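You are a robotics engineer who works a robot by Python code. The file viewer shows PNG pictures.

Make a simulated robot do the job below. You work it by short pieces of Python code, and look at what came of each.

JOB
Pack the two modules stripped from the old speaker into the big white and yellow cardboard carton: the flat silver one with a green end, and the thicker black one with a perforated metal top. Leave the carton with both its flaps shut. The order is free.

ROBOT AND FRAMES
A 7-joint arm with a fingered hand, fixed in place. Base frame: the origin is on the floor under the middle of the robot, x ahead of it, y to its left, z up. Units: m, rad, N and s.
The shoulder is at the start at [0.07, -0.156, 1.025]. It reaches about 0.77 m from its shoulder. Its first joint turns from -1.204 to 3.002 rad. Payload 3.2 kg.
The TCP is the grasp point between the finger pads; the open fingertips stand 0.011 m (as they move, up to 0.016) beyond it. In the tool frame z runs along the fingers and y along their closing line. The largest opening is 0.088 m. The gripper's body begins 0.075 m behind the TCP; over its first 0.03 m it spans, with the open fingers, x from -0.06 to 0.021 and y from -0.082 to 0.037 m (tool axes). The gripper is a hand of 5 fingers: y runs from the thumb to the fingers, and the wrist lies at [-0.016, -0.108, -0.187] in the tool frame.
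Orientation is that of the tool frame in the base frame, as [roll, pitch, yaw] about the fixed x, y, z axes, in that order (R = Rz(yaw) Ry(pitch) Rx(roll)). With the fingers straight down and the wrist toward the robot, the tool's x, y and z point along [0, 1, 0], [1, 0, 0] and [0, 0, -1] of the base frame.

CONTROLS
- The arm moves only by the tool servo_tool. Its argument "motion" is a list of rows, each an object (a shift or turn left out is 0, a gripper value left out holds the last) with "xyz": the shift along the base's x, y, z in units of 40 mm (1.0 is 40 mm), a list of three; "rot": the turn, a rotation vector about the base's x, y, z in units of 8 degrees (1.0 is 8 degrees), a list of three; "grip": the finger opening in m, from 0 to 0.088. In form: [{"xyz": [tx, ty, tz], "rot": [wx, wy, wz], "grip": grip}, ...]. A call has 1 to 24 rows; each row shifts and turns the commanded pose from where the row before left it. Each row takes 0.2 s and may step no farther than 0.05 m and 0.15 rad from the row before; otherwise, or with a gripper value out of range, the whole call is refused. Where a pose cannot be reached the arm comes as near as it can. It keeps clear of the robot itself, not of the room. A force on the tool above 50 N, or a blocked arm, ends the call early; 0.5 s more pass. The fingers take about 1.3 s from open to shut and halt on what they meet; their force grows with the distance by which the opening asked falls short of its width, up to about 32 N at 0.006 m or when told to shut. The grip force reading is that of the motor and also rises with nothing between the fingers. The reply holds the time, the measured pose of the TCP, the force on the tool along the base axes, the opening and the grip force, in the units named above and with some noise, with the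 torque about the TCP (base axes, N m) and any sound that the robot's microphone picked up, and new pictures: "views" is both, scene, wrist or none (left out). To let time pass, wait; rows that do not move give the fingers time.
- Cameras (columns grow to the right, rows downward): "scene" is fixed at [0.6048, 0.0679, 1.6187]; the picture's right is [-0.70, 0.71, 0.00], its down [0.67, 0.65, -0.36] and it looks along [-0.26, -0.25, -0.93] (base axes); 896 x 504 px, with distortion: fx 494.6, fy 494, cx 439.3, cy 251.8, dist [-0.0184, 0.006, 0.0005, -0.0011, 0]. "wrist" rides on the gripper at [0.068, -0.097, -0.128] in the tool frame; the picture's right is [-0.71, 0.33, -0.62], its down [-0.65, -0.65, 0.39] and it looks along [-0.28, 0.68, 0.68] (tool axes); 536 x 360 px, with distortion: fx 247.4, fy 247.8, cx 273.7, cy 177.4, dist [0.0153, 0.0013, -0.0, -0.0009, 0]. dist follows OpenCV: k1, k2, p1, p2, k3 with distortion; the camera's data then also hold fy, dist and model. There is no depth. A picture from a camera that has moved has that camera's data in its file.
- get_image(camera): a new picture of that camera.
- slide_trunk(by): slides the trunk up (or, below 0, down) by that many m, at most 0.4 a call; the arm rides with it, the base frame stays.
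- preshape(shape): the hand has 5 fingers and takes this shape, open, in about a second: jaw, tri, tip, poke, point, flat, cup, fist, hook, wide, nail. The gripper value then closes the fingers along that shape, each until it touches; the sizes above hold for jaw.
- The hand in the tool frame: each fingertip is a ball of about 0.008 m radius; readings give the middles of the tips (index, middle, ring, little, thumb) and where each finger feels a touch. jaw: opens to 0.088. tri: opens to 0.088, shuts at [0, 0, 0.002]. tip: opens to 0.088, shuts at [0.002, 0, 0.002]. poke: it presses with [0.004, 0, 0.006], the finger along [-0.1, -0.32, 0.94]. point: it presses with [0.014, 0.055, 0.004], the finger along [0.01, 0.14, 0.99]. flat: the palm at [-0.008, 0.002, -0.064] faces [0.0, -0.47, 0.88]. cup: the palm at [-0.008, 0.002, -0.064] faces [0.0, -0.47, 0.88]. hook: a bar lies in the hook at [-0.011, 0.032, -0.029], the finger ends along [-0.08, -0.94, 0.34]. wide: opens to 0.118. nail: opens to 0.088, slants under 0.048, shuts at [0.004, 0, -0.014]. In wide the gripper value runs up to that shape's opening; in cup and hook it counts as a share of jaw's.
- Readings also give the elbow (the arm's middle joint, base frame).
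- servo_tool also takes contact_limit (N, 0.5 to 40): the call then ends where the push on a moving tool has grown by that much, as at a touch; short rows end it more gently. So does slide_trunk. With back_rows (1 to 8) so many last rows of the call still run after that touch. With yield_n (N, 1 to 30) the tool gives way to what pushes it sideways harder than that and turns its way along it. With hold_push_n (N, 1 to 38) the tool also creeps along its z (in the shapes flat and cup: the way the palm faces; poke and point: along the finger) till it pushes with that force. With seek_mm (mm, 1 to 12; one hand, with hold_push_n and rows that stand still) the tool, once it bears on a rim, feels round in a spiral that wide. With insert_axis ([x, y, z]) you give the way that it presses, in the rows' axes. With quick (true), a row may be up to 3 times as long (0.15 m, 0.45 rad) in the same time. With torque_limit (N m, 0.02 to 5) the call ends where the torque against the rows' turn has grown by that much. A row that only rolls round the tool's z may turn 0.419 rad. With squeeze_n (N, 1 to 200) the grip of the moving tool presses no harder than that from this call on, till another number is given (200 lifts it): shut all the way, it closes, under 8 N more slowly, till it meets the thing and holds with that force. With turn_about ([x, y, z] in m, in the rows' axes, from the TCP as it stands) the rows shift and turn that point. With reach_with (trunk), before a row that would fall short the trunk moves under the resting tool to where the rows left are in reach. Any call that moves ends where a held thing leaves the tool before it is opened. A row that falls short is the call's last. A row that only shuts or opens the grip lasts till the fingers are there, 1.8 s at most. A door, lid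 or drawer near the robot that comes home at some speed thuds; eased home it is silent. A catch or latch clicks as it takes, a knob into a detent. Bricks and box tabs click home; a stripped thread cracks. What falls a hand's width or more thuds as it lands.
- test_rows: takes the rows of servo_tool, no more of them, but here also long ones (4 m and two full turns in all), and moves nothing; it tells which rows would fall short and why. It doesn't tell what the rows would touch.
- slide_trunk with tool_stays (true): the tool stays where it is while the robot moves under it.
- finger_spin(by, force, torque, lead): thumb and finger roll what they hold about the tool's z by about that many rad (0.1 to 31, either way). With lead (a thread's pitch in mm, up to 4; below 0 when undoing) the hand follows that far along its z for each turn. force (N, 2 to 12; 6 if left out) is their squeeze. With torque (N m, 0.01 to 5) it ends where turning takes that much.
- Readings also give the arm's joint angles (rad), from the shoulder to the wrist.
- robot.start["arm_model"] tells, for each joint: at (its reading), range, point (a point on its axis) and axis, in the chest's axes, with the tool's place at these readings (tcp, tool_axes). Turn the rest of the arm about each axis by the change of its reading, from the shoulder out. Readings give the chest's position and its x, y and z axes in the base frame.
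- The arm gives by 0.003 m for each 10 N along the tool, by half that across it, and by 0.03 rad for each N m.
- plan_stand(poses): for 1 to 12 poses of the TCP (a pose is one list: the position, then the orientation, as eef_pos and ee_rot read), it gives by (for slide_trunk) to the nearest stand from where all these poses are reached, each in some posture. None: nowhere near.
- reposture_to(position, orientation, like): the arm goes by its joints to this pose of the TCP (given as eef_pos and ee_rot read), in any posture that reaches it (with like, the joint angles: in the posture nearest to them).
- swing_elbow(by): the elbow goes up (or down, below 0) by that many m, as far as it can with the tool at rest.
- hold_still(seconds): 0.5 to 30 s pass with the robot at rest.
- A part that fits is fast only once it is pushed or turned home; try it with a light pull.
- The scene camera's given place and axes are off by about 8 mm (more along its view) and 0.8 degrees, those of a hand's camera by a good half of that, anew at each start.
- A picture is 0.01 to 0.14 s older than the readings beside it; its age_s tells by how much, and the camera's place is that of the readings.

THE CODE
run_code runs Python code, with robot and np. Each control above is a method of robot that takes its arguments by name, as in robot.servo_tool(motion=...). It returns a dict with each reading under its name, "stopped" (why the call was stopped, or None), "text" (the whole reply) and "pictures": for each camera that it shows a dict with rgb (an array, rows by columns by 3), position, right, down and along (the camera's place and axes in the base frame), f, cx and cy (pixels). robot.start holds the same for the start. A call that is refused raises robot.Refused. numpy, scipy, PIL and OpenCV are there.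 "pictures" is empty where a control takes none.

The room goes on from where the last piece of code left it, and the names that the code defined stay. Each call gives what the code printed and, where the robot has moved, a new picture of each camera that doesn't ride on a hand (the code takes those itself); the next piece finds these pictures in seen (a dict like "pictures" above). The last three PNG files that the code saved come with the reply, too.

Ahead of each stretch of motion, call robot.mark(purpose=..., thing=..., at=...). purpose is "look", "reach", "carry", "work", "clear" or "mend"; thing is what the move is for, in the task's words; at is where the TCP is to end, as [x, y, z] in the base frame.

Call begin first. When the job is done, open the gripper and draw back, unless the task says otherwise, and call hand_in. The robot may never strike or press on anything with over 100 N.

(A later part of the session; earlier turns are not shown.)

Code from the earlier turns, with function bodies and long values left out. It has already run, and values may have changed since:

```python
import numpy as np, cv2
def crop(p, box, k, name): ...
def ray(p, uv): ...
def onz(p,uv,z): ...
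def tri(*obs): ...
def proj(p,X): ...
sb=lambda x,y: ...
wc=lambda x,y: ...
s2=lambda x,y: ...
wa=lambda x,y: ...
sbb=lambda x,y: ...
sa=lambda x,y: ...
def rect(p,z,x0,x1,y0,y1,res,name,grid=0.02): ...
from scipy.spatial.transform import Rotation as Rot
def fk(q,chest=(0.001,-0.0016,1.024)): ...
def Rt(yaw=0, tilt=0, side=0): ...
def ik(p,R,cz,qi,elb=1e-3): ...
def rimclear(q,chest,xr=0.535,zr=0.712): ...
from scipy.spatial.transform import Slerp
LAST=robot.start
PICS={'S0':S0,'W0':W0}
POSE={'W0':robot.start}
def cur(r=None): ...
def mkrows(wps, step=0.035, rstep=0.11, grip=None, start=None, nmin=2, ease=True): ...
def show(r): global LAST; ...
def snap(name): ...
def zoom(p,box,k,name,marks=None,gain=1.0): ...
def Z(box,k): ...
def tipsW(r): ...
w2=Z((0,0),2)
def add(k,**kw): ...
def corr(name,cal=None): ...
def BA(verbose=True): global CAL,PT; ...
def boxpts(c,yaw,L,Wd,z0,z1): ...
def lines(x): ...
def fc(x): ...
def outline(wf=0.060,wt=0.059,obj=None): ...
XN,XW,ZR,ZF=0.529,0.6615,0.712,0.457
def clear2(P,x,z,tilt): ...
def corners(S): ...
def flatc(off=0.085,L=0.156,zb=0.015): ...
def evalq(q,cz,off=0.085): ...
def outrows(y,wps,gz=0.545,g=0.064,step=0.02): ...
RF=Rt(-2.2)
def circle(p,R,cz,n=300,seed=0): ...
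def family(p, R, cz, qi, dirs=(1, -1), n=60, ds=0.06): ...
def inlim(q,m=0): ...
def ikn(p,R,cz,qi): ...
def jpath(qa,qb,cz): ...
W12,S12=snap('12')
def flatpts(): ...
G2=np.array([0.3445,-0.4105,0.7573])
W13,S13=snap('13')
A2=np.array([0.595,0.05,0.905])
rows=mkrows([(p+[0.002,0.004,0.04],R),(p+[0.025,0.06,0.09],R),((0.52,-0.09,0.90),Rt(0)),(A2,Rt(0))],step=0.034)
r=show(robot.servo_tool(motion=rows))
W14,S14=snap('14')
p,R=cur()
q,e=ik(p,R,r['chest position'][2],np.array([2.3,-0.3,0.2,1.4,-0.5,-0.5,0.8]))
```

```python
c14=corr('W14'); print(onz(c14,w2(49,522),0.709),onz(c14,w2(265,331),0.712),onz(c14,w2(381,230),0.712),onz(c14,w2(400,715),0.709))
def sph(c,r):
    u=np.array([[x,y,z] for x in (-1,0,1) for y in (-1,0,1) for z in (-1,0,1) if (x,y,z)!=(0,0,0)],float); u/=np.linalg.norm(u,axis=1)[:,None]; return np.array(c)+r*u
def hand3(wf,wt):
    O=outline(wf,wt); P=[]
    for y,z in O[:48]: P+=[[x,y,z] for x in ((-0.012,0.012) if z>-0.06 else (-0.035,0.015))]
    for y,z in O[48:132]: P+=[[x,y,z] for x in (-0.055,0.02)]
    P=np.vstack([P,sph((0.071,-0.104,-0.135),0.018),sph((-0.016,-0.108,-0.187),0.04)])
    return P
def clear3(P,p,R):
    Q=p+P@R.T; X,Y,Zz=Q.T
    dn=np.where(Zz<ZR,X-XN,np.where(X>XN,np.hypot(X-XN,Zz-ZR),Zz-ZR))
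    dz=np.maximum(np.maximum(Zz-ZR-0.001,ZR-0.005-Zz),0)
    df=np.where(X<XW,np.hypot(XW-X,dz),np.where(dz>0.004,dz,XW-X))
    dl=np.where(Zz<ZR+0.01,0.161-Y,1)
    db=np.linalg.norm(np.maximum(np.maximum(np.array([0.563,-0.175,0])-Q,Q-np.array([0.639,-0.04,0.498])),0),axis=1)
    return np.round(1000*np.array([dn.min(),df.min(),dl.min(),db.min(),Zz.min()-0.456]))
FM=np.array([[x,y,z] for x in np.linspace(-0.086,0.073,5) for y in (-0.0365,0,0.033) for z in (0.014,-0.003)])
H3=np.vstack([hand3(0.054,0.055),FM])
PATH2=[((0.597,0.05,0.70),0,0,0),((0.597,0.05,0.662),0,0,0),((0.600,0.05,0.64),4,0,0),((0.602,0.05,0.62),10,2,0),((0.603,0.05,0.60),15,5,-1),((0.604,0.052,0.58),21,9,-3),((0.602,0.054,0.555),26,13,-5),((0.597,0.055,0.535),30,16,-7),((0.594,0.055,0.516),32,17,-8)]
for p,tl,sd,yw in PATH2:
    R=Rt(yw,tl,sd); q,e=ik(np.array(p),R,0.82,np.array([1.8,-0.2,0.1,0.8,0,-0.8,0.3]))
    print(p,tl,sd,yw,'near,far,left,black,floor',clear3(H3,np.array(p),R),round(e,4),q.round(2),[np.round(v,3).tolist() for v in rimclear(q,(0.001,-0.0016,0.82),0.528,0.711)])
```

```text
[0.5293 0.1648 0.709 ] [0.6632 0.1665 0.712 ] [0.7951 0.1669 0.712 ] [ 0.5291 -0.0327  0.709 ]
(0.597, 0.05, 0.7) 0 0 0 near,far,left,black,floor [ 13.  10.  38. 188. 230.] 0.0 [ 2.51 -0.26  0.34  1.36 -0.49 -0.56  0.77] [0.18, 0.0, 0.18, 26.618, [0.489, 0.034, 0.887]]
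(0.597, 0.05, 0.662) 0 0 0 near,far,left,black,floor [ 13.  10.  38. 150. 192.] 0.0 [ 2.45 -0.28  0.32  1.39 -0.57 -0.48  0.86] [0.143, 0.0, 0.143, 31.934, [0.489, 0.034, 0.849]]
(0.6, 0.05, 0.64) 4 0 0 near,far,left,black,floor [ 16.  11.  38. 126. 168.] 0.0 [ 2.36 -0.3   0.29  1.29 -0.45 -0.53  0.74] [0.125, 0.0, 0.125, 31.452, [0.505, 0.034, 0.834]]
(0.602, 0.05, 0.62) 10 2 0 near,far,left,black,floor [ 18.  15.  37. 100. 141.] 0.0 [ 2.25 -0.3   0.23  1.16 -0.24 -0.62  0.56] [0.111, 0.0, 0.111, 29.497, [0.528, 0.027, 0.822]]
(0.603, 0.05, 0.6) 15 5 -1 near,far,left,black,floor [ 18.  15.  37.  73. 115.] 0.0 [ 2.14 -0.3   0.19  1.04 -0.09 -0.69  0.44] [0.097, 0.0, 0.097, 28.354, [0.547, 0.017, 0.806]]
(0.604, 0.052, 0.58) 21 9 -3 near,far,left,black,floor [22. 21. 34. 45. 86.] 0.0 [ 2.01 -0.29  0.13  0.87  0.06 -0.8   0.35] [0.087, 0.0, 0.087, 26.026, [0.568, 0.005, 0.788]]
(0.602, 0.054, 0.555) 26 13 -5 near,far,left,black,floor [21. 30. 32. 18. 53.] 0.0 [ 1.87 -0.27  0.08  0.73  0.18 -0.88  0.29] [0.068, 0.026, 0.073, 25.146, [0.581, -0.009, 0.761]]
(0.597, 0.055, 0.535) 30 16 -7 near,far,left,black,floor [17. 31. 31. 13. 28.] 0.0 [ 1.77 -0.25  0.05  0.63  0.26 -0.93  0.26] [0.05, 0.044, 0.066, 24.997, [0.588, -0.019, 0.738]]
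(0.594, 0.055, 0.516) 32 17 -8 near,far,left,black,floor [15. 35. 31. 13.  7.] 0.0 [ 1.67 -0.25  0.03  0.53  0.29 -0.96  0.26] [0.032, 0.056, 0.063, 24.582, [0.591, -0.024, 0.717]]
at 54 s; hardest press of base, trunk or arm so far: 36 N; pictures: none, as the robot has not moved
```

```python
r=show(robot.slide_trunk(by=-0.16))
ok=r['stopped'] is None and abs(r['eef_pos'][0]-0.5965)<0.004
if ok:
    r=show(robot.slide_trunk(by=-0.08,contact_limit=4)); ok=r['stopped'] is None
if ok:
    rows=mkrows([(p,Rt(yw,tl,sd)) for p,tl,sd,yw in PATH2[2:7]],step=0.016,rstep=0.07,ease=False)
    t=robot.test_rows(motion=rows)['text']; print(len(rows),t)
    if t.startswith('every'):
        r=show(robot.servo_tool(motion=rows,contact_limit=4))
print(rimclear(r['joint angles'],r['chest position'],0.528,0.711))
W15,S15=snap('15'); zoom(W15,(0,0,536,360),2,'a.png',gain=1.5); print(corners(S15))
```

```text
stopped None | clock 56.6 | eef_pos [0.5954, 0.0507, 0.7441] | ee_rot [3.139, -0.006, 1.567] | wrist_force [-0.3, 0.3, -0.7] | ft_torque [0.0, -0.01, -0.05] | gripper_width 0.0552 | gripper_force 31.6 | joint angles [1.953, 0.288, 1.155, 1.405, -1.773, -1.052, 1.232] | elbow [0.3031, -0.201, 0.9863] | chest position [0.001, -0.001, 0.9036] | 
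  >> touch: [[0.0096, 0.0332, -0.0017], [-0.0091, 0.0333, 0.0027], [-0.0285, 0.0323, 0.0001], -, [-0.001, -0.0366, 0.0033]]
stopped None | clock 62.0 | eef_pos [0.5972, 0.0494, 0.6638] | ee_rot [3.138, -0.005, 1.567] | wrist_force [1.0, 0.9, -1.1] | ft_torque [-0.01, -0.03, -0.01] | gripper_width 0.0553 | gripper_force 31.7 | joint angles [1.948, 0.288, 1.155, 1.407, -1.778, -1.051, 1.236] | elbow [0.3018, -0.2011, 0.9059] | chest position [0.0011, -0.0002, 0.825] | 
  >> touch: [[0.0089, 0.0332, -0.002], [-0.0096, 0.0333, 0.0038], [-0.0282, 0.0336, 0.0008], -, [-0.0001, -0.0363, 0.0033]]
8 every row is in reach
fingertips at the last pose, as now bent (base frame): [[0.635, 0.065, 0.539], [0.633, 0.046, 0.534], [0.633, 0.028, 0.532], [0.633, 0.009, 0.543], [0.562, 0.055, 0.57]]
stopped None | clock 67.2 | eef_pos [0.5992, 0.0543, 0.555] | ee_rot [-2.689, -0.228, 1.484] | wrist_force [0.1, -0.8, -0.9] | ft_torque [0.0, 0.01, 0.0] | gripper_width 0.0532 | gripper_force 32.1 | joint angles [1.569, 0.126, 1.279, 0.775, -1.314, -1.072, 0.721] | elbow [0.3199, -0.1581, 0.8167] | chest position [0.0013, -0.0001, 0.825] | 
  >> touch: [[0.009, 0.0337, -0.0034], [-0.0106, 0.0332, 0.0045], [-0.0282, 0.0329, -0.0002], -, [0.0005, -0.0362, 0.0034]]
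(np.float64(0.06132248768000694), np.float64(0.044), np.float64(0.07078304090731753), np.float64(11.698050416494612), array([ 0.5774, -0.007 ,  0.7616]))
[(0.0, 0.0, 1.0), (0.0, 0.0, 1.0), (0.0, 0.0, 0.99), (0.0, 0.0, 1.0)]
at 67 s; hardest press of base, trunk or arm so far: 36 N; pictures: scene, a.png
```

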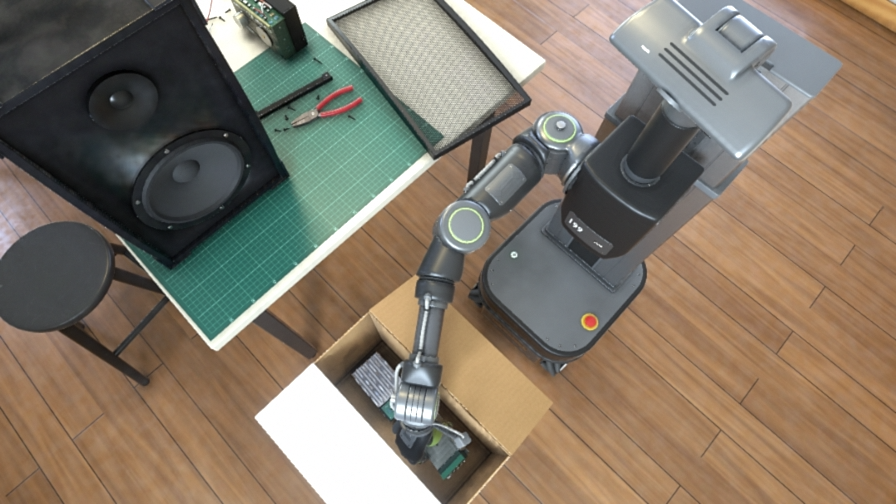

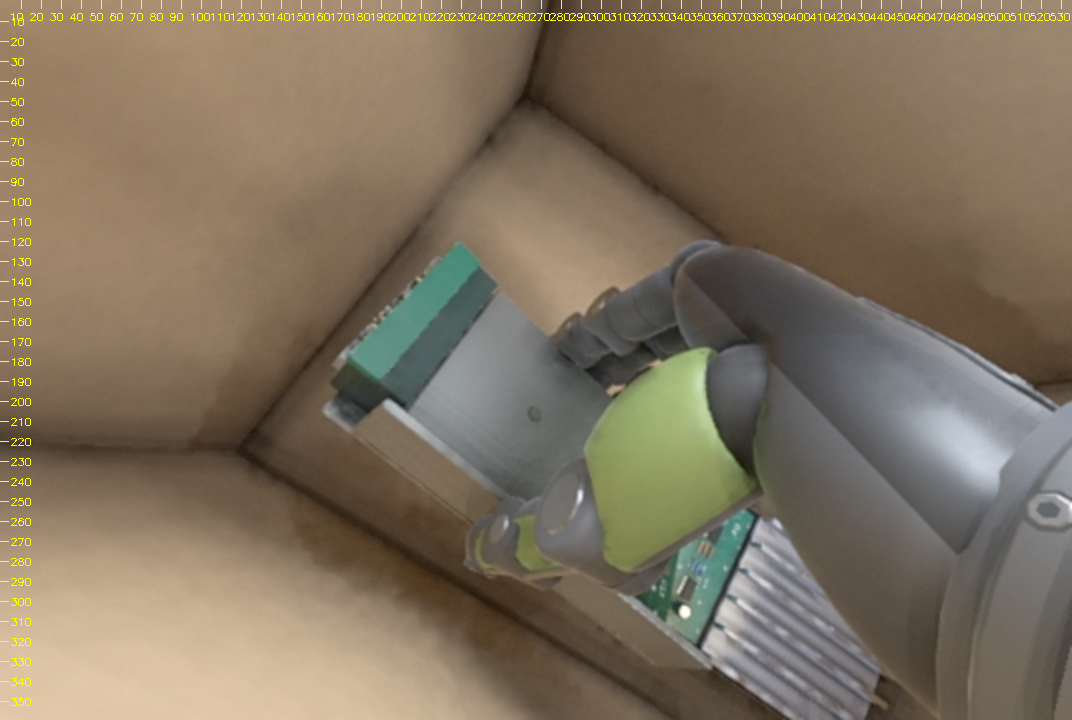

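```python
p,R=cur(); q,e=ik(p,R,LAST['chest position'][2],np.array([1.87,-0.27,0.08,0.73,0.18,-0.88,0.29])); ez=fk(q,LAST['chest position'])[2][3][2]; print(ez)
r=show(robot.swing_elbow(by=float(ez-LAST['elbow'][2])+0.002))
rc=rimclear(r['joint angles'],r['chest position'],0.528,0.711); print(rc)
if rc[3]>21:
    r=show(robot.servo_tool(motion=mkrows([((0.595,0.055,0.53),Rt(-7,31,17))],step=0.009,rstep=0.04,ease=False),contact_limit=2))
    print(rimclear(r['joint angles'],r['chest position'],0.528,0.711), fk(r['joint angles'],r['chest position'])[0], clear3(H3,*cur()))
W16,S16=snap('16'); zoom(W16,(0,0,536,360),2,'a.png',gain=1.5); print(corners(S16))
```

```text
0.870821657010668
stopped None | clock 69.4 | eef_pos [0.5993, 0.054, 0.5552] | ee_rot [-2.691, -0.228, 1.485] | wrist_force [-0.1, 0.0, -0.8] | ft_torque [-0.01, 0.03, -0.02] | gripper_width 0.054 | gripper_force 32.1 | joint angles [1.569, 0.126, 1.279, 0.775, -1.316, -1.07, 0.721] | elbow [0.3199, -0.1581, 0.8167] | chest position [0.0013, -0.0002, 0.825] | 
  >> touch: [[0.0076, 0.0344, -0.0029], [-0.0093, 0.0331, 0.0044], [-0.028, 0.0329, 0.0], -, [0.0001, -0.0361, 0.0035]]
(np.float64(0.06132250829783531), np.float64(0.044), np.float64(0.07078302750902953), np.float64(11.698050416494612), array([ 0.5774, -0.0071,  0.7616]))
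[(0.0, 0.0, 1.0), (0.0, 0.0, 1.0), (0.0, 0.0, 0.99), (0.0, 0.0, 1.0)]
at 69 s; hardest press of base, trunk or arm so far: 36 N; pictures: scene, a.png
```

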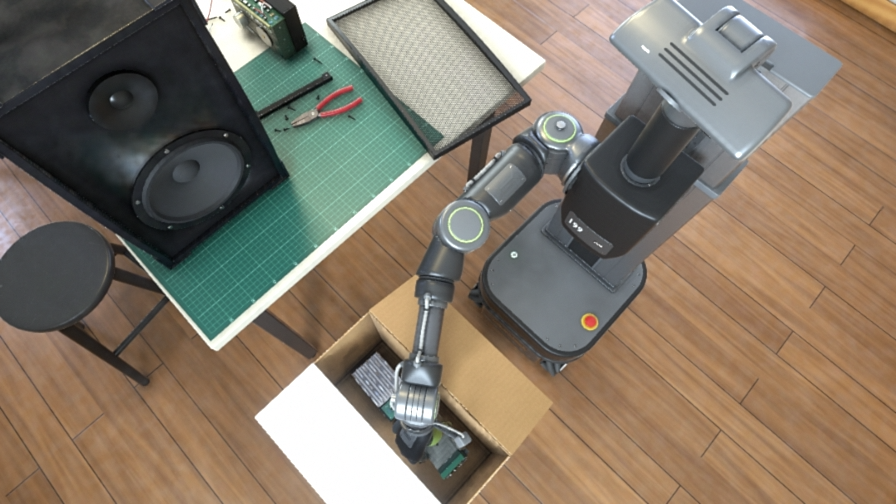

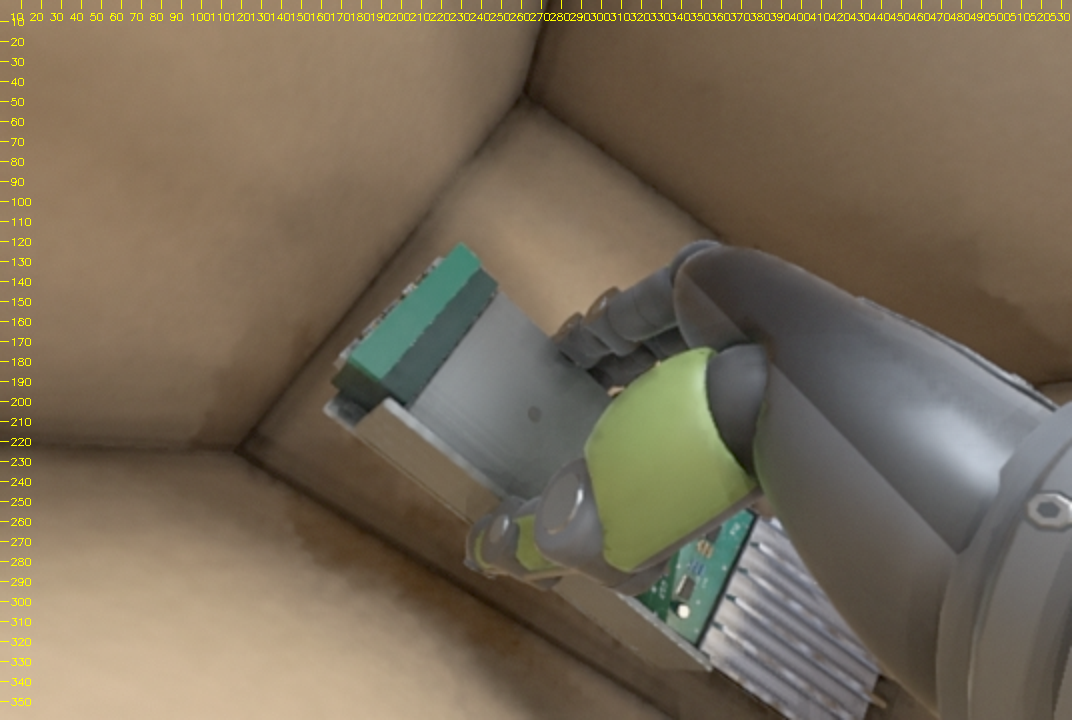

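```python
print(LAST['text'])
p,R=cur(); qn=np.array(LAST['joint angles'])
for q in family(p,R,0.825,qn,n=14): print(q.round(2),inlim(q),fk(q,(0.001,0,0.825))[2][3].round(3),round(rimclear(q,(0.001,0,0.825),0.528,0.711)[3],1))
```

```text
clock: 69.4
eef_pos: [0.5993, 0.054, 0.5552]
ee_rot: [-2.691, -0.228, 1.485]
wrist_force: [-0.1, 0.0, -0.8]
ft_torque: [-0.01, 0.03, -0.02]
gripper_width: 0.054
gripper_force: 32.1
shape: jaw
fingertips: [[0.0074, 0.0394, 0.0016], [-0.0092, 0.0376, 0.0045], [-0.0277, 0.0369, 0.0], [-0.0442, 0.0329, -0.0145], [0.0005, -0.0407, 0.0031]]
touch: [[0.0076, 0.0344, -0.0029], [-0.0093, 0.0331, 0.0044], [-0.028, 0.0329, 0.0], -, [0.0001, -0.0361, 0.0035]]
joint angles: [1.569, 0.126, 1.279, 0.775, -1.316, -1.07, 0.721]
elbow: [0.3199, -0.1581, 0.8167]
trunk travel left (down, up): [-0.452, 0.388]
chest position: [0.0013, -0.0002, 0.825]
chest axes: [[1.0, 0.0, -0.0015], [0.0, 1.0, 0.0006], [0.0015, -0.0006, 1.0]]
hardest press of base, trunk or arm so far: 36 N
stops so far: 1
[ 1.88 -0.34 -0.07  0.76  0.39 -0.86  0.21] True [ 0.303 -0.074  0.87 ] 26.3
[ 1.88 -0.29  0.03  0.76  0.26 -0.85  0.26] True [ 0.305 -0.082  0.871] 26.6
[ 1.88 -0.25  0.13  0.76  0.12 -0.85  0.31] True [ 0.307 -0.09   0.871] 26.6
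[ 1.87 -0.21  0.23  0.76 -0.01 -0.84  0.36] True [ 0.31  -0.098  0.871] 26.4
[ 1.86 -0.16  0.33  0.76 -0.15 -0.85  0.41] True [ 0.312 -0.105  0.869] 25.9
[ 1.84 -0.12  0.42  0.76 -0.28 -0.85  0.46] True [ 0.314 -0.113  0.866] 25.1
[ 1.82 -0.08  0.52  0.76 -0.42 -0.87  0.5 ] True [ 0.315 -0.12   0.863] 24.2
[ 1.8  -0.04  0.62  0.76 -0.55 -0.88  0.54] True [ 0.317 -0.128  0.858] 23.0
[ 1.77 -0.01  0.73  0.76 -0.68 -0.91  0.58] True [ 0.318 -0.134  0.853] 21.5
[ 1.73  0.03  0.83  0.76 -0.81 -0.93  0.62] True [ 0.319 -0.14   0.847] 19.9
[ 1.7   0.06  0.94  0.76 -0.94 -0.96  0.65] True [ 0.32  -0.146  0.84 ] 18.0
[ 1.66  0.08  1.05  0.76 -1.07 -1.    0.68] True [ 0.32  -0.151  0.833] 16.0
[ 1.61  0.1   1.17  0.76 -1.19 -1.03  0.7 ] True [ 0.32  -0.155  0.825] 13.9
[ 1.57  0.12  1.28  0.76 -1.31 -1.07  0.71] True [ 0.32  -0.158  0.816] 11.6
[ 1.52  0.13  1.4   0.76 -1.43 -1.11  0.72] True [ 0.32  -0.16   0.807] 9.3
[ 1.47  0.14  1.52  0.76 -1.55 -1.15  0.73] True [ 0.319 -0.161  0.798] 6.9
[ 1.42  0.14  1.64  0.76 -1.67 -1.2   0.72] True [ 0.318 -0.161  0.789] 4.5
[ 1.36  0.13  1.76  0.76 -1.78 -1.24  0.72] True [ 0.316 -0.16   0.78 ] 2.2
[ 1.31  0.12  1.88  0.76 -1.9  -1.28  0.71] True [ 0.314 -0.158  0.771] -0.1
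[ 1.27  0.1   2.    0.76 -2.01 -1.32  0.69] True [ 0.312 -0.154  0.762] -2.4
[ 1.22  0.08  2.12  0.76 -2.13 -1.36  0.67] True [ 0.31  -0.15   0.754] -4.4
[ 1.18  0.05  2.24  0.76 -2.24 -1.39  0.64] True [ 0.307 -0.144  0.746] -6.4
[ 1.14  0.01  2.36  0.76 -2.36 -1.42  0.61] True [ 0.305 -0.138  0.74 ] -8.1
[ 1.1  -0.03  2.48  0.76 -2.48 -1.45  0.58] True [ 0.302 -0.13   0.734] -9.6
[ 1.07 -0.07  2.6   0.76 -2.59 -1.48  0.54] False [ 0.299 -0.122  0.729] -10.8
[ 1.05 -0.12  2.71  0.76 -2.71 -1.5   0.51] False [ 0.296 -0.114  0.725] -11.8
[ 1.03 -0.17  2.83  0.76 -2.83 -1.51  0.46] False [ 0.293 -0.105  0.723] -12.4
at 69 s; hardest press of base, trunk or arm so far: 36 N; pictures: none, as the robot has not moved
```

```python
qt=ikn(p,R,0.825,[1.86,-0.16,0.33,0.76,-0.15,-0.85,0.41])
for s in np.linspace(0,1,5):
    t,Rr,pts,ax=fk(qn+(qt-qn)*s,(0.001,0,0.825)); print(s,t,clear3(H3,t,Rr))
r=show(robot.swing_elbow(by=0.04))
print(rimclear(r['joint angles'],r['chest position'],0.528,0.711))
```

```text
0.0 [0.5988 0.0555 0.5557] [18. 33. 31. 20. 54.]
0.25 [0.5784 0.0723 0.5438] [-1. 48. 12. 33. 41.]
0.5 [0.5708 0.0756 0.5377] [-8. 52.  8. 35. 34.]
0.75 [0.5779 0.069  0.5403] [-1. 48. 16. 29. 37.]
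1.0 [0.5993 0.0556 0.5552] [18. 33. 30. 20. 53.]
stopped None | clock 71.0 | eef_pos [0.5993, 0.0541, 0.5551] | ee_rot [-2.689, -0.228, 1.484] | wrist_force [0.0, -0.2, -1.3] | ft_torque [-0.01, 0.01, 0.0] | gripper_width 0.054 | gripper_force 32.0 | joint angles [1.574, 0.124, 1.267, 0.773, -1.302, -1.066, 0.717] | elbow [0.3202, -0.1583, 0.8188] | chest position [0.0013, -0.0002, 0.825] | 
  >> touch: [[0.0081, 0.0341, -0.0034], [-0.0089, 0.0334, 0.0041], [-0.0276, 0.0335, 0.0002], -, [0.0003, -0.036, 0.0032]]
(np.float64(0.06167996336730029), np.float64(0.044), np.float64(0.07107047091367481), np.float64(11.91061531410703), array([ 0.5777, -0.0074,  0.7618]))
at 71 s; hardest press of base, trunk or arm so far: 36 N; pictures: scene
```

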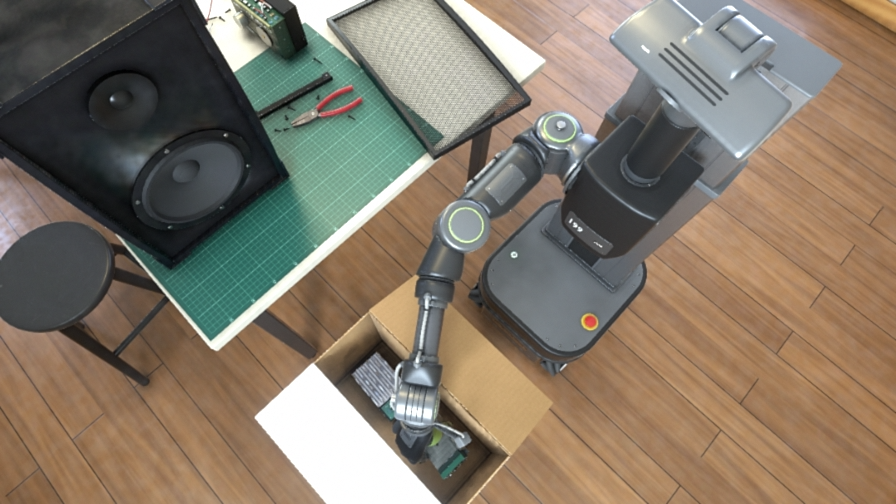

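```python
print(LAST['text'][-300:])
p,R=cur(); qn=np.array(LAST['joint angles'])
for tgt,Rr in [((0.595,0.055,0.525),Rt(-7,31,17)),((0.60,0.065,0.525),Rt(-7,31,13)),((0.60,0.09,0.555),Rt(-5,28,10)),((0.58,0.14,0.60),Rt(-5,26,8))]:
    q=ikn(tgt,Rr,0.825,qn); t,_,pts,_=fk(q,(0.001,0,0.825))
    print(tgt,q.round(2),pts[3].round(3),np.linalg.norm(pts[5]-pts[1]).round(3),robot.test_rows(motion=mkrows([(tgt,Rr)],step=0.02))['text'].split('fingertips')[0])
for cz in (0.825,0.85,0.865,0.88):
    for tgt,Rr in [((0.595,0.055,0.526),Rt(-7,30,17)),((0.598,0.055,0.528),Rt(-7,28,20))]:
        q=qn.copy(); 
        for s in np.linspace(0,1,8)[1:]:
            q=ikn(p+(np.array(tgt)-p)*s,Slerp([0,1],Rot.from_matrix([R,Rr]))(s).as_matrix(),0.825+(cz-0.825)*s,q)
        t,_,pts,_=fk(q,(0.001,0,cz))
        print(cz,tgt,q.round(2),pts[3].round(3),np.linalg.norm(t-tgt).round(4),[np.round(v,3).tolist() for v in rimclear(q,(0.001,0,cz),0.528,0.711)],clear3(H3,np.array(tgt),Rr))
```

```text
1.267, 0.773, -1.302, -1.066, 0.717]
elbow: [0.3202, -0.1583, 0.8188]
trunk travel left (down, up): [-0.452, 0.388]
chest position: [0.0013, -0.0002, 0.825]
chest axes: [[1.0, 0.0, -0.0015], [0.0, 1.0, 0.0006], [0.0015, -0.0006, 1.0]]
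hardest press of base, trunk or arm so far: 36 N
stops so far: 1
(0.595, 0.055, 0.525) [ 1.46  0.06  1.32  0.57 -1.22 -1.09  0.58] [ 0.318 -0.142  0.791] 0.545 every row is in reach

(0.6, 0.065, 0.525) [ 1.43 -0.13  1.32  0.29 -1.23 -1.17  0.51] [ 0.31  -0.096  0.785] 0.553 would fall short: row 4 (row 4: the arm is stretched; short by 0.004 m and 0.017 rad; the last pose is in reach with the trunk moved by -0.05 m; with reach_with the robot looks for a place from which the rows are in reach)

(0.6, 0.09, 0.555) [ 1.45 -0.35  1.31  0.02 -1.25 -1.24  0.45] [ 0.293 -0.045  0.792] 0.551 would fall short: row 4 (row 4: the arm is stretched; short by 0.004 m and 0.0 rad; the last pose is in reach with the trunk moved by -0.05 m; with reach_with the robot looks for a place from which the rows are in reach)

(0.58, 0.14, 0.6) [ 1.61 -0.28  1.27  0.38 -1.3  -1.26  0.74] [ 0.302 -0.061  0.826] 0.552 every row is in reach

0.825 (0.595, 0.055, 0.526) [ 1.47  0.09  1.31  0.64 -1.24 -1.06  0.62] [ 0.318 -0.15   0.794] 0.0016 [0.031, 0.058, 0.06, 13.558, [0.585, -0.021, 0.728]] [15. 36. 31. 14. 17.]
0.825 (0.598, 0.055, 0.528) [ 1.48  0.16  1.32  0.75 -1.24 -0.98  0.65] [ 0.318 -0.168  0.796] 0.0016 [0.028, 0.054, 0.054, 14.233, [0.58, -0.031, 0.725]] [13. 39. 31. 14. 16.]
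0.85 (0.595, 0.055, 0.526) [ 1.41  0.04  1.31  0.54 -1.23 -1.03  0.57] [ 0.316 -0.138  0.804] 0.0016 [0.033, 0.056, 0.06, 15.492, [0.585, -0.021, 0.728]] [15. 36. 31. 14. 17.]
0.85 (0.598, 0.055, 0.528) [ 1.42  0.12  1.32  0.67 -1.24 -0.95  0.61] [ 0.316 -0.159  0.806] 0.0016 [0.03, 0.052, 0.054, 16.289, [0.58, -0.031, 0.725]] [13. 39. 31. 14. 16.]
0.865 (0.595, 0.055, 0.526) [ 1.37 -0.01  1.32  0.45 -1.23 -1.02  0.52] [ 0.312 -0.126  0.81 ] 0.0016 [0.034, 0.054, 0.06, 16.491, [0.585, -0.021, 0.728]] [15. 36. 31. 14. 17.]
0.865 (0.598, 0.055, 0.528) [ 1.38  0.09  1.32  0.61 -1.24 -0.94  0.57] [ 0.315 -0.151  0.812] 0.0016 [0.031, 0.05, 0.054, 17.429, [0.58, -0.031, 0.725]] [13. 39. 31. 14. 16.]
0.88 (0.595, 0.055, 0.526) [ 1.32 -0.1   1.34  0.26 -1.21 -1.03  0.42] [ 0.305 -0.102  0.813] 0.0016 [0.034, 0.052, 0.06, 17.058, [0.585, -0.021, 0.728]] [15. 36. 31. 14. 17.]
0.88 (0.598, 0.055, 0.528) [ 1.34  0.05  1.33  0.53 -1.23 -0.93  0.52] [ 0.312 -0.14   0.818] 0.0016 [0.031, 0.048, 0.054, 18.472, [0.58, -0.031, 0.725]] [13. 39. 31. 14. 16.]
at 71 s; hardest press of base, trunk or arm so far: 36 N; pictures: scene
```

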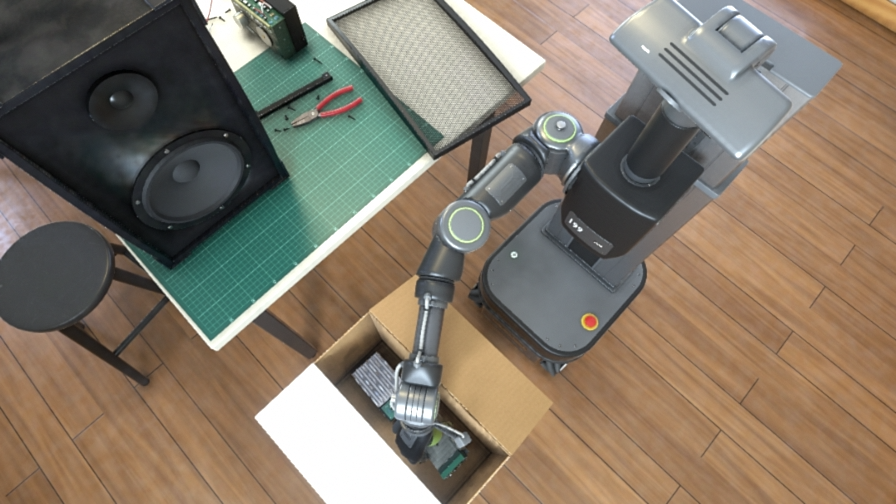

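```python
PICS['S13']=S13; c13=corr('S13'); r13=POSE['W13']
t,_,pts,ax=fk(r13['joint angles'],r13['chest position']); w_=pts[5]; v=w_-c13['position']; dist=np.linalg.norm(v); v/=dist
print('drum axis vs view',ax[5]@v,'dist',dist)
n=np.cross(ax[4],v); n/=np.linalg.norm(n)
mk=[w_-ax[4]*s+n*k for s in (0,0.04,0.06,0.08,0.12) for k in (-0.03,0,0.03)]
zoom(S13,(350,10,460,100),10,'a.png',marks=proj(c13,np.array(mk)),gain=1.3)
res=[]
for x in (0.59,0.597,0.604):
  for tl in (24,28,32):
    for sd in (10,14,18):
        tgt=np.array([x,0.054,0.527]); Rr=Rt(-6,tl,sd); q=qn.copy()
        for s in np.linspace(0,1,5)[1:]:
            q=ikn(p+(tgt-p)*s,Slerp([0,1],Rot.from_matrix([R,Rr]))(s).as_matrix(),0.825,q)
        rc=rimclear(q,(0.001,0,0.825),0.528,0.711)
        res.append((round(rc[0],4),x,tl,sd,round(q[3],2),round(rc[1],3),clear3(H3,tgt,Rr).tolist()))
for a in sorted(res,reverse=True)[:16]: print(a)
```

```text
drum axis vs view 0.6537601415758388 dist 0.9048689395323838
(np.float64(0.0394), 0.597, 28, 10, np.float64(0.57), np.float64(0.054), [17.0, 35.0, 32.0, 9.0, 29.0])
(np.float64(0.0392), 0.604, 28, 10, np.float64(0.4), np.float64(0.062), [24.0, 29.0, 32.0, 9.0, 29.0])
(np.float64(0.0391), 0.59, 32, 10, np.float64(0.38), np.float64(0.062), [11.0, 32.0, 33.0, 9.0, 27.0])
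(np.float64(0.0389), 0.597, 32, 10, np.float64(0.37), np.float64(0.064), [18.0, 26.0, 33.0, 9.0, 27.0])
(np.float64(0.0387), 0.59, 28, 10, np.float64(0.69), np.float64(0.048), [10.0, 42.0, 32.0, 9.0, 29.0])
(np.float64(0.0379), 0.604, 24, 10, np.float64(0.69), np.float64(0.046), [14.0, 39.0, 32.0, 9.0, 30.0])
(np.float64(0.0366), 0.597, 24, 10, np.float64(0.78), np.float64(0.038), [10.0, 46.0, 32.0, 9.0, 30.0])
(np.float64(0.0362), 0.604, 32, 10, np.float64(0.08), np.float64(0.064), [25.0, 21.0, 33.0, 9.0, 27.0])
(np.float64(0.036), 0.604, 28, 14, np.float64(0.53), np.float64(0.062), [24.0, 30.0, 32.0, 11.0, 23.0])
(np.float64(0.0359), 0.59, 32, 14, np.float64(0.52), np.float64(0.062), [11.0, 34.0, 32.0, 12.0, 22.0])
(np.float64(0.0356), 0.597, 28, 14, np.float64(0.66), np.float64(0.054), [17.0, 37.0, 32.0, 11.0, 23.0])
(np.float64(0.035), 0.59, 24, 10, np.float64(0.86), np.float64(0.03), [8.0, 53.0, 32.0, 9.0, 30.0])
(np.float64(0.0348), 0.597, 32, 14, np.float64(0.24), np.float64(0.068), [18.0, 28.0, 32.0, 12.0, 22.0])
(np.float64(0.0346), 0.59, 28, 14, np.float64(0.75), np.float64(0.046), [10.0, 43.0, 32.0, 11.0, 23.0])
(np.float64(0.0345), 0.604, 32, 14, np.float64(0.28), np.float64(0.068), [25.0, 22.0, 32.0, 12.0, 22.0])
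(np.float64(0.0338), 0.604, 24, 14, np.float64(0.76), np.float64(0.046), [10.0, 41.0, 33.0, 10.0, 25.0])
at 71 s; hardest press of base, trunk or arm so far: 36 N; pictures: a.png
```

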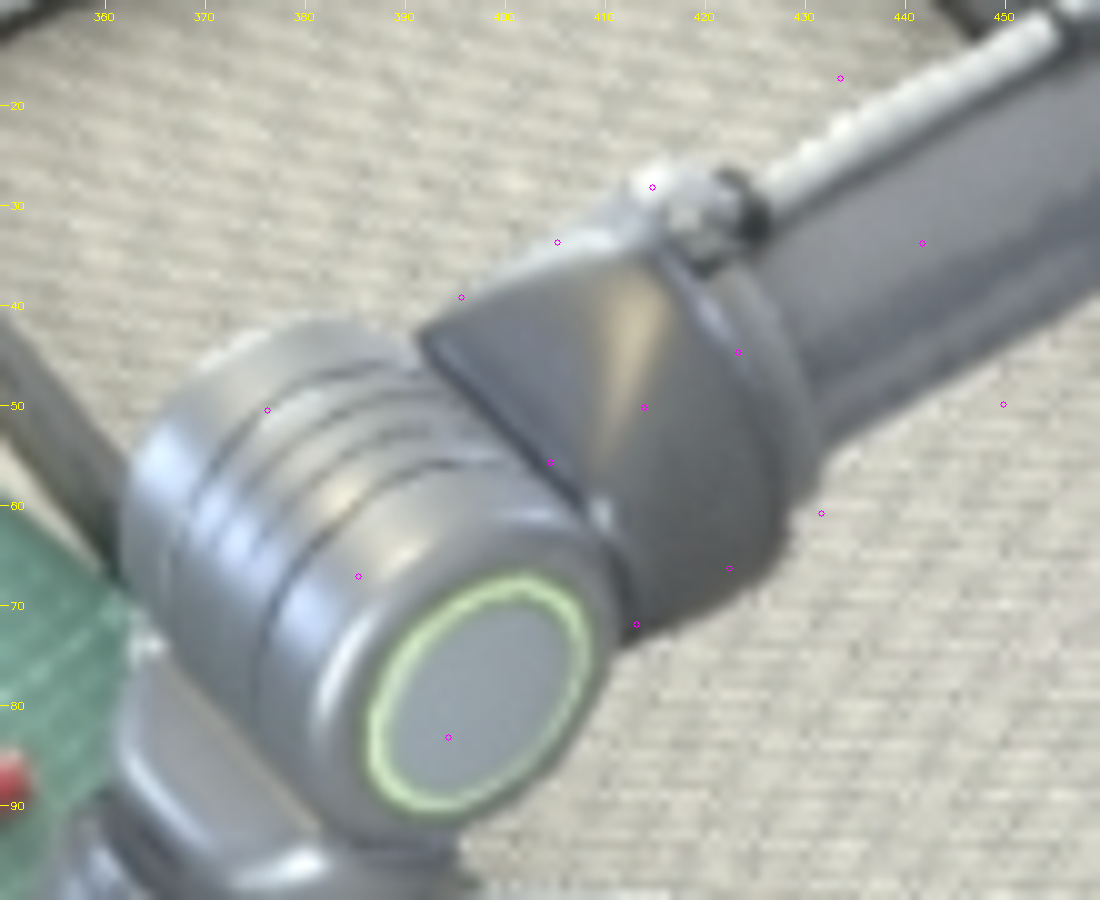

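```python
R2=Rt(-6,28,11)
r=show(robot.servo_tool(motion=mkrows([((0.598,0.054,0.529),R2)],step=0.009,rstep=0.04,ease=False),contact_limit=2))
rc=rimclear(r['joint angles'],r['chest position'],0.528,0.711); fz=fk(r['joint angles'],r['chest position'])[0][2]
real=rc[0]-(fz-r['eef_pos'][2]); print(rc,fz,real,clear3(H3,*cur()))
if r['stopped'] is None and real>0.0385:
    p,R=cur(); r=show(robot.servo_tool(motion=[{'xyz':[0,0,-(real-0.035)/0.04]}],contact_limit=2))
    print(rimclear(r['joint angles'],r['chest position'],0.528,0.711),clear3(H3,*cur()))
W17,S17=snap('17'); zoom(W17,(0,0,536,360),2,'a.png',gain=1.5); print(corners(S17))
```

```text
stopped None | clock 72.5 | eef_pos [0.5988, 0.0552, 0.5303] | ee_rot [-2.649, -0.192, 1.467] | wrist_force [0.6, 0.6, -1.2] | ft_torque [0.02, -0.02, 0.01] | gripper_width 0.054 | gripper_force 32.0 | joint angles [1.508, 0.012, 1.253, 0.578, -1.274, -1.105, 0.646] | elbow [0.3186, -0.1315, 0.8024] | chest position [0.0014, -0.0001, 0.825] | 
  >> touch: [[0.008, 0.0344, -0.003], [-0.0099, 0.0327, 0.0042], [-0.0282, 0.0321, 0.0], -, [0.0002, -0.0365, 0.0035]]
(np.float64(0.04313678860911017), np.float64(0.056), np.float64(0.06453815970133076), np.float64(12.902830644079733), array([0.5855, 0.0002, 0.7402])) 0.5316623495467208 0.0417744390623894 [19. 32. 31. 11. 30.]
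stopped None | clock 73.2 | eef_pos [0.6002, 0.0544, 0.5231] | ee_rot [-2.652, -0.192, 1.467] | wrist_force [0.1, 0.6, -1.4] | ft_torque [-0.03, -0.04, 0.01] | gripper_width 0.054 | gripper_force 31.9 | joint angles [1.487, -0.01, 1.251, 0.532, -1.269, -1.1, 0.623] | elbow [0.3149, -0.1283, 0.7963] | chest position [0.0013, -0.0001, 0.825] | 
  >> touch: [[0.0083, 0.0323, -0.0033], [-0.0101, 0.0326, 0.0039], [-0.0284, 0.0334, -0.0007], -, [0.0005, -0.036, 0.0026]]
(np.float64(0.03651943354207778), np.float64(0.058), np.float64(0.06256421091881006), np.float64(13.331202629863357), array([ 0.5866, -0.0004,  0.7328])) [20. 34. 32. 10. 23.]
[(0.0, 0.0, 1.0), (0.0, 0.0, 1.0), (0.0, 0.0, 0.99), (0.0, 0.0, 1.0)]
at 73 s; hardest press of base, trunk or arm so far: 36 N; pictures: scene, a.png
```

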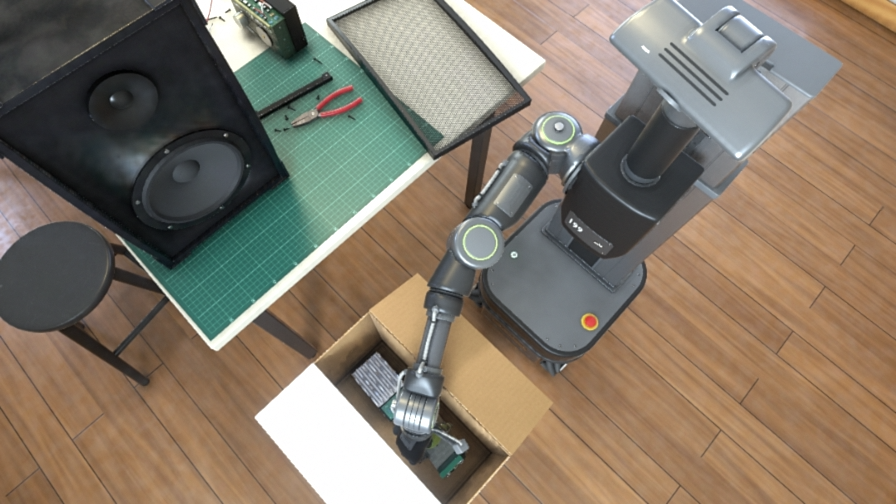

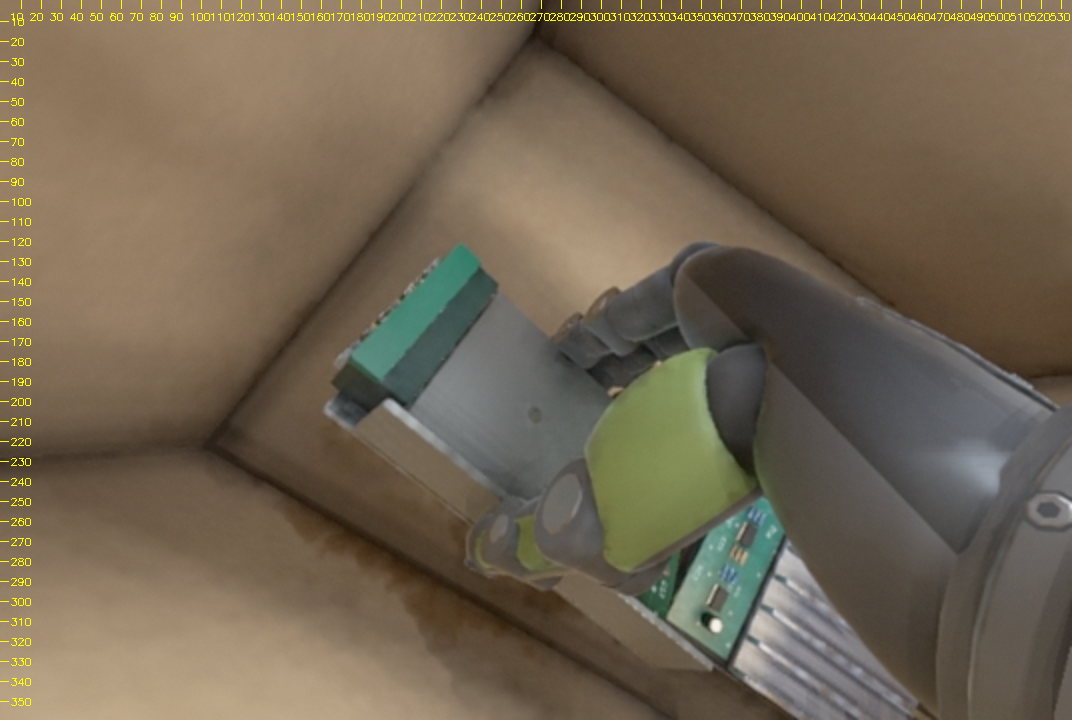

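```python
robot.mark(purpose='clear',thing='flat silver module with the green end',at=[0.597,0.05,0.75])
r=show(robot.servo_tool(motion=[{'grip':0.078}])); print(r['text'])
W18,S18=snap('18'); zoom(W18,(0,0,536,360),2,'a.png',gain=1.5); print(corners(S18))
```

```text
stopped None | clock 74.7 | eef_pos [0.6002, 0.0542, 0.5235] | ee_rot [-2.652, -0.192, 1.465] | wrist_force [0.3, 0.4, 0.7] | ft_torque [-0.04, -0.04, -0.03] | gripper_width 0.0833 | gripper_force 0.1 | joint angles [1.487, -0.01, 1.251, 0.532, -1.269, -1.1, 0.623] | elbow [0.3171, -0.1257, 0.7946] | chest position [0.0012, -0.0001, 0.825] | 
clock: 74.7
eef_pos: [0.6002, 0.0542, 0.5235]
ee_rot: [-2.652, -0.192, 1.465]
wrist_force: [0.3, 0.4, 0.7]
mean force: [-0.03, 0.12, -0.57]
ft_torque: [-0.04, -0.04, -0.03]
gripper_width: 0.0833
gripper_force: 0.1
shape: jaw
fingertips: [[0.0082, 0.0446, -0.0001], [-0.0096, 0.0468, 0.004], [-0.0274, 0.0464, -0.0005], [-0.0456, 0.0441, -0.0185], [0.0001, -0.0475, 0.0025]]
joint angles: [1.487, -0.01, 1.251, 0.532, -1.269, -1.1, 0.623]
elbow: [0.3171, -0.1257, 0.7946]
joints allow a turn about the tool's z of: [0.175, -0.524]
trunk travel left (down, up): [-0.452, 0.388]
chest position: [0.0012, -0.0001, 0.825]
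chest axes: [[1.0, 0.0, -0.0013], [0.0, 1.0, 0.0005], [0.0013, -0.0005, 1.0]]
hardest press of base, trunk or arm so far: 36 N
stops so far: 1
[(0.0, 0.0, 1.0), (0.0, 0.0, 1.0), (0.0, 0.0, 0.99), (0.0, 0.0, 1.0)]
at 75 s; hardest press of base, trunk or arm so far: 36 N; pictures: scene, a.png
```

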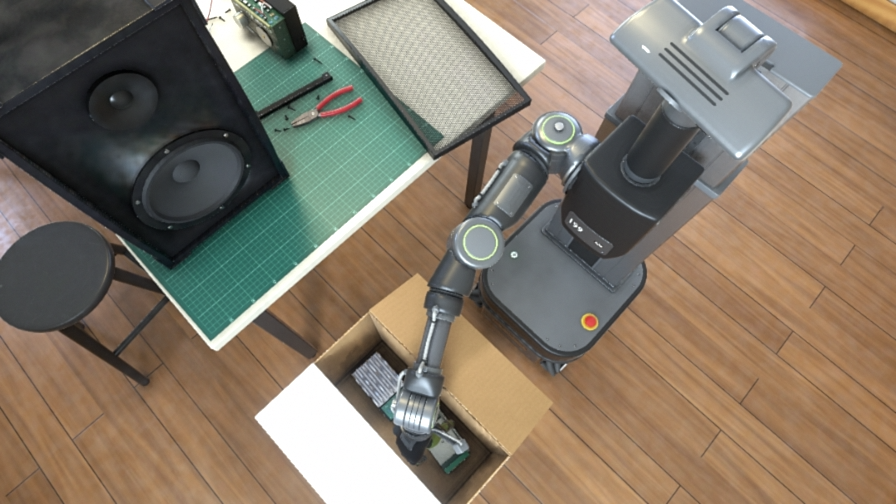

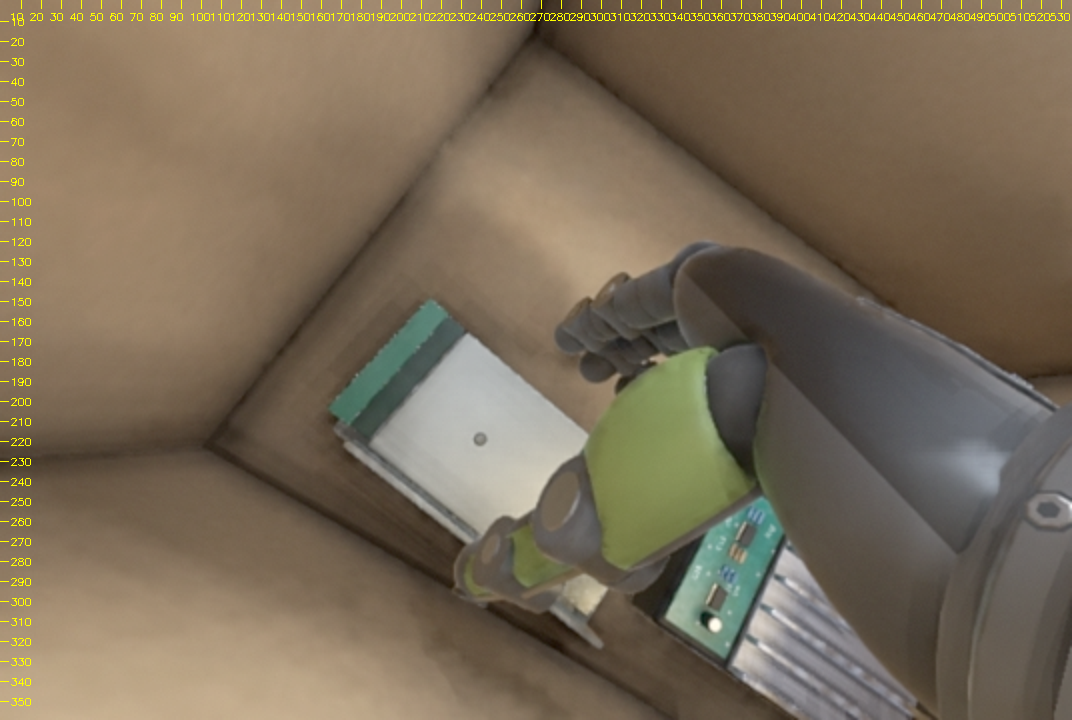

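```python
wp=[((0.601,0.054,0.555),Rt(-5,26,10))]+[(p,Rt(yw,tl,sd)) for p,tl,sd,yw in PATH2[5:0:-1]]
rows=outrows(0.05,wp,gz=0.53,g=0.062); t=robot.test_rows(motion=rows)['text']; print(len(rows),t[:100])
r=show(robot.servo_tool(motion=rows))
if r['stopped'] is None and abs(r['eef_pos'][0]-0.597)<0.004:
    r=show(robot.slide_trunk(by=0.21))
    if r['stopped'] is None:
        robot.mark(purpose='reach',thing="carton's open flap",at=[0.335,-0.02,0.615])
        r=show(robot.preshape(shape='flat')); print(r['fingertips'])
W19,S19=snap('19'); zoom(W19,(0,0,536,360),2,'a.png',gain=1.3); zoom(S19,(300,250,600,504),3,'b.png',gain=1.2); print(corners(S19))
```

```text
11 every row is in reach
fingertips at the last pose, as now bent (base frame): [[0.641, 0.059, 0.66], 
stopped None | clock 77.3 | eef_pos [0.5977, 0.0508, 0.661] | ee_rot [-3.141, 0.0, 1.572] | wrist_force [-0.1, -0.4, -0.1] | ft_torque [0.01, -0.01, -0.02] | gripper_width 0.0631 | gripper_force 0.0 | joint angles [2.012, 0.243, 1.054, 1.388, -1.689, -0.984, 1.234] | elbow [0.2984, -0.1922, 0.9168] | chest position [0.0008, -0.0012, 0.8254] | 
stopped None | clock 80.6 | eef_pos [0.5985, 0.0521, 0.8692] | ee_rot [-3.14, 0.0, 1.572] | wrist_force [0.5, 0.2, 0.5] | ft_torque [-0.02, 0.02, 0.0] | gripper_width 0.0631 | gripper_force 0.1 | joint angles [1.991, 0.25, 1.079, 1.384, -1.71, -0.998, 1.229] | elbow [0.3019, -0.1909, 1.1238] | chest position [0.0016, -0.0003, 1.0368] | 
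stopped None | clock 81.5 | eef_pos [0.5966, 0.0508, 0.8706] | ee_rot [-3.14, 0.0, 1.572] | wrist_force [-0.8, 0.6, 1.1] | ft_torque [0.01, 0.02, 0.0] | gripper_width 0.0837 | gripper_force 0.1 | joint angles [1.993, 0.251, 1.079, 1.388, -1.71, -1.0, 1.23] | elbow [0.3009, -0.1935, 1.1256] | chest position [0.0015, -0.0002, 1.0369] | 
[[0.0118, 0.0804, -0.0228], [-0.0119, 0.0838, -0.0146], [-0.0337, 0.0784, -0.0198], [-0.0559, 0.059, -0.0293], [0.0434, 0.0394, -0.0398]]
[(0.0, 0.0, 1.0), (0.0, 0.0, 1.0), (0.0, 0.0, 1.0), (0.0, -0.5, 0.55)]
at 81 s; hardest press of base, trunk or arm so far: 36 N; pictures: scene, a.png, b.png
```

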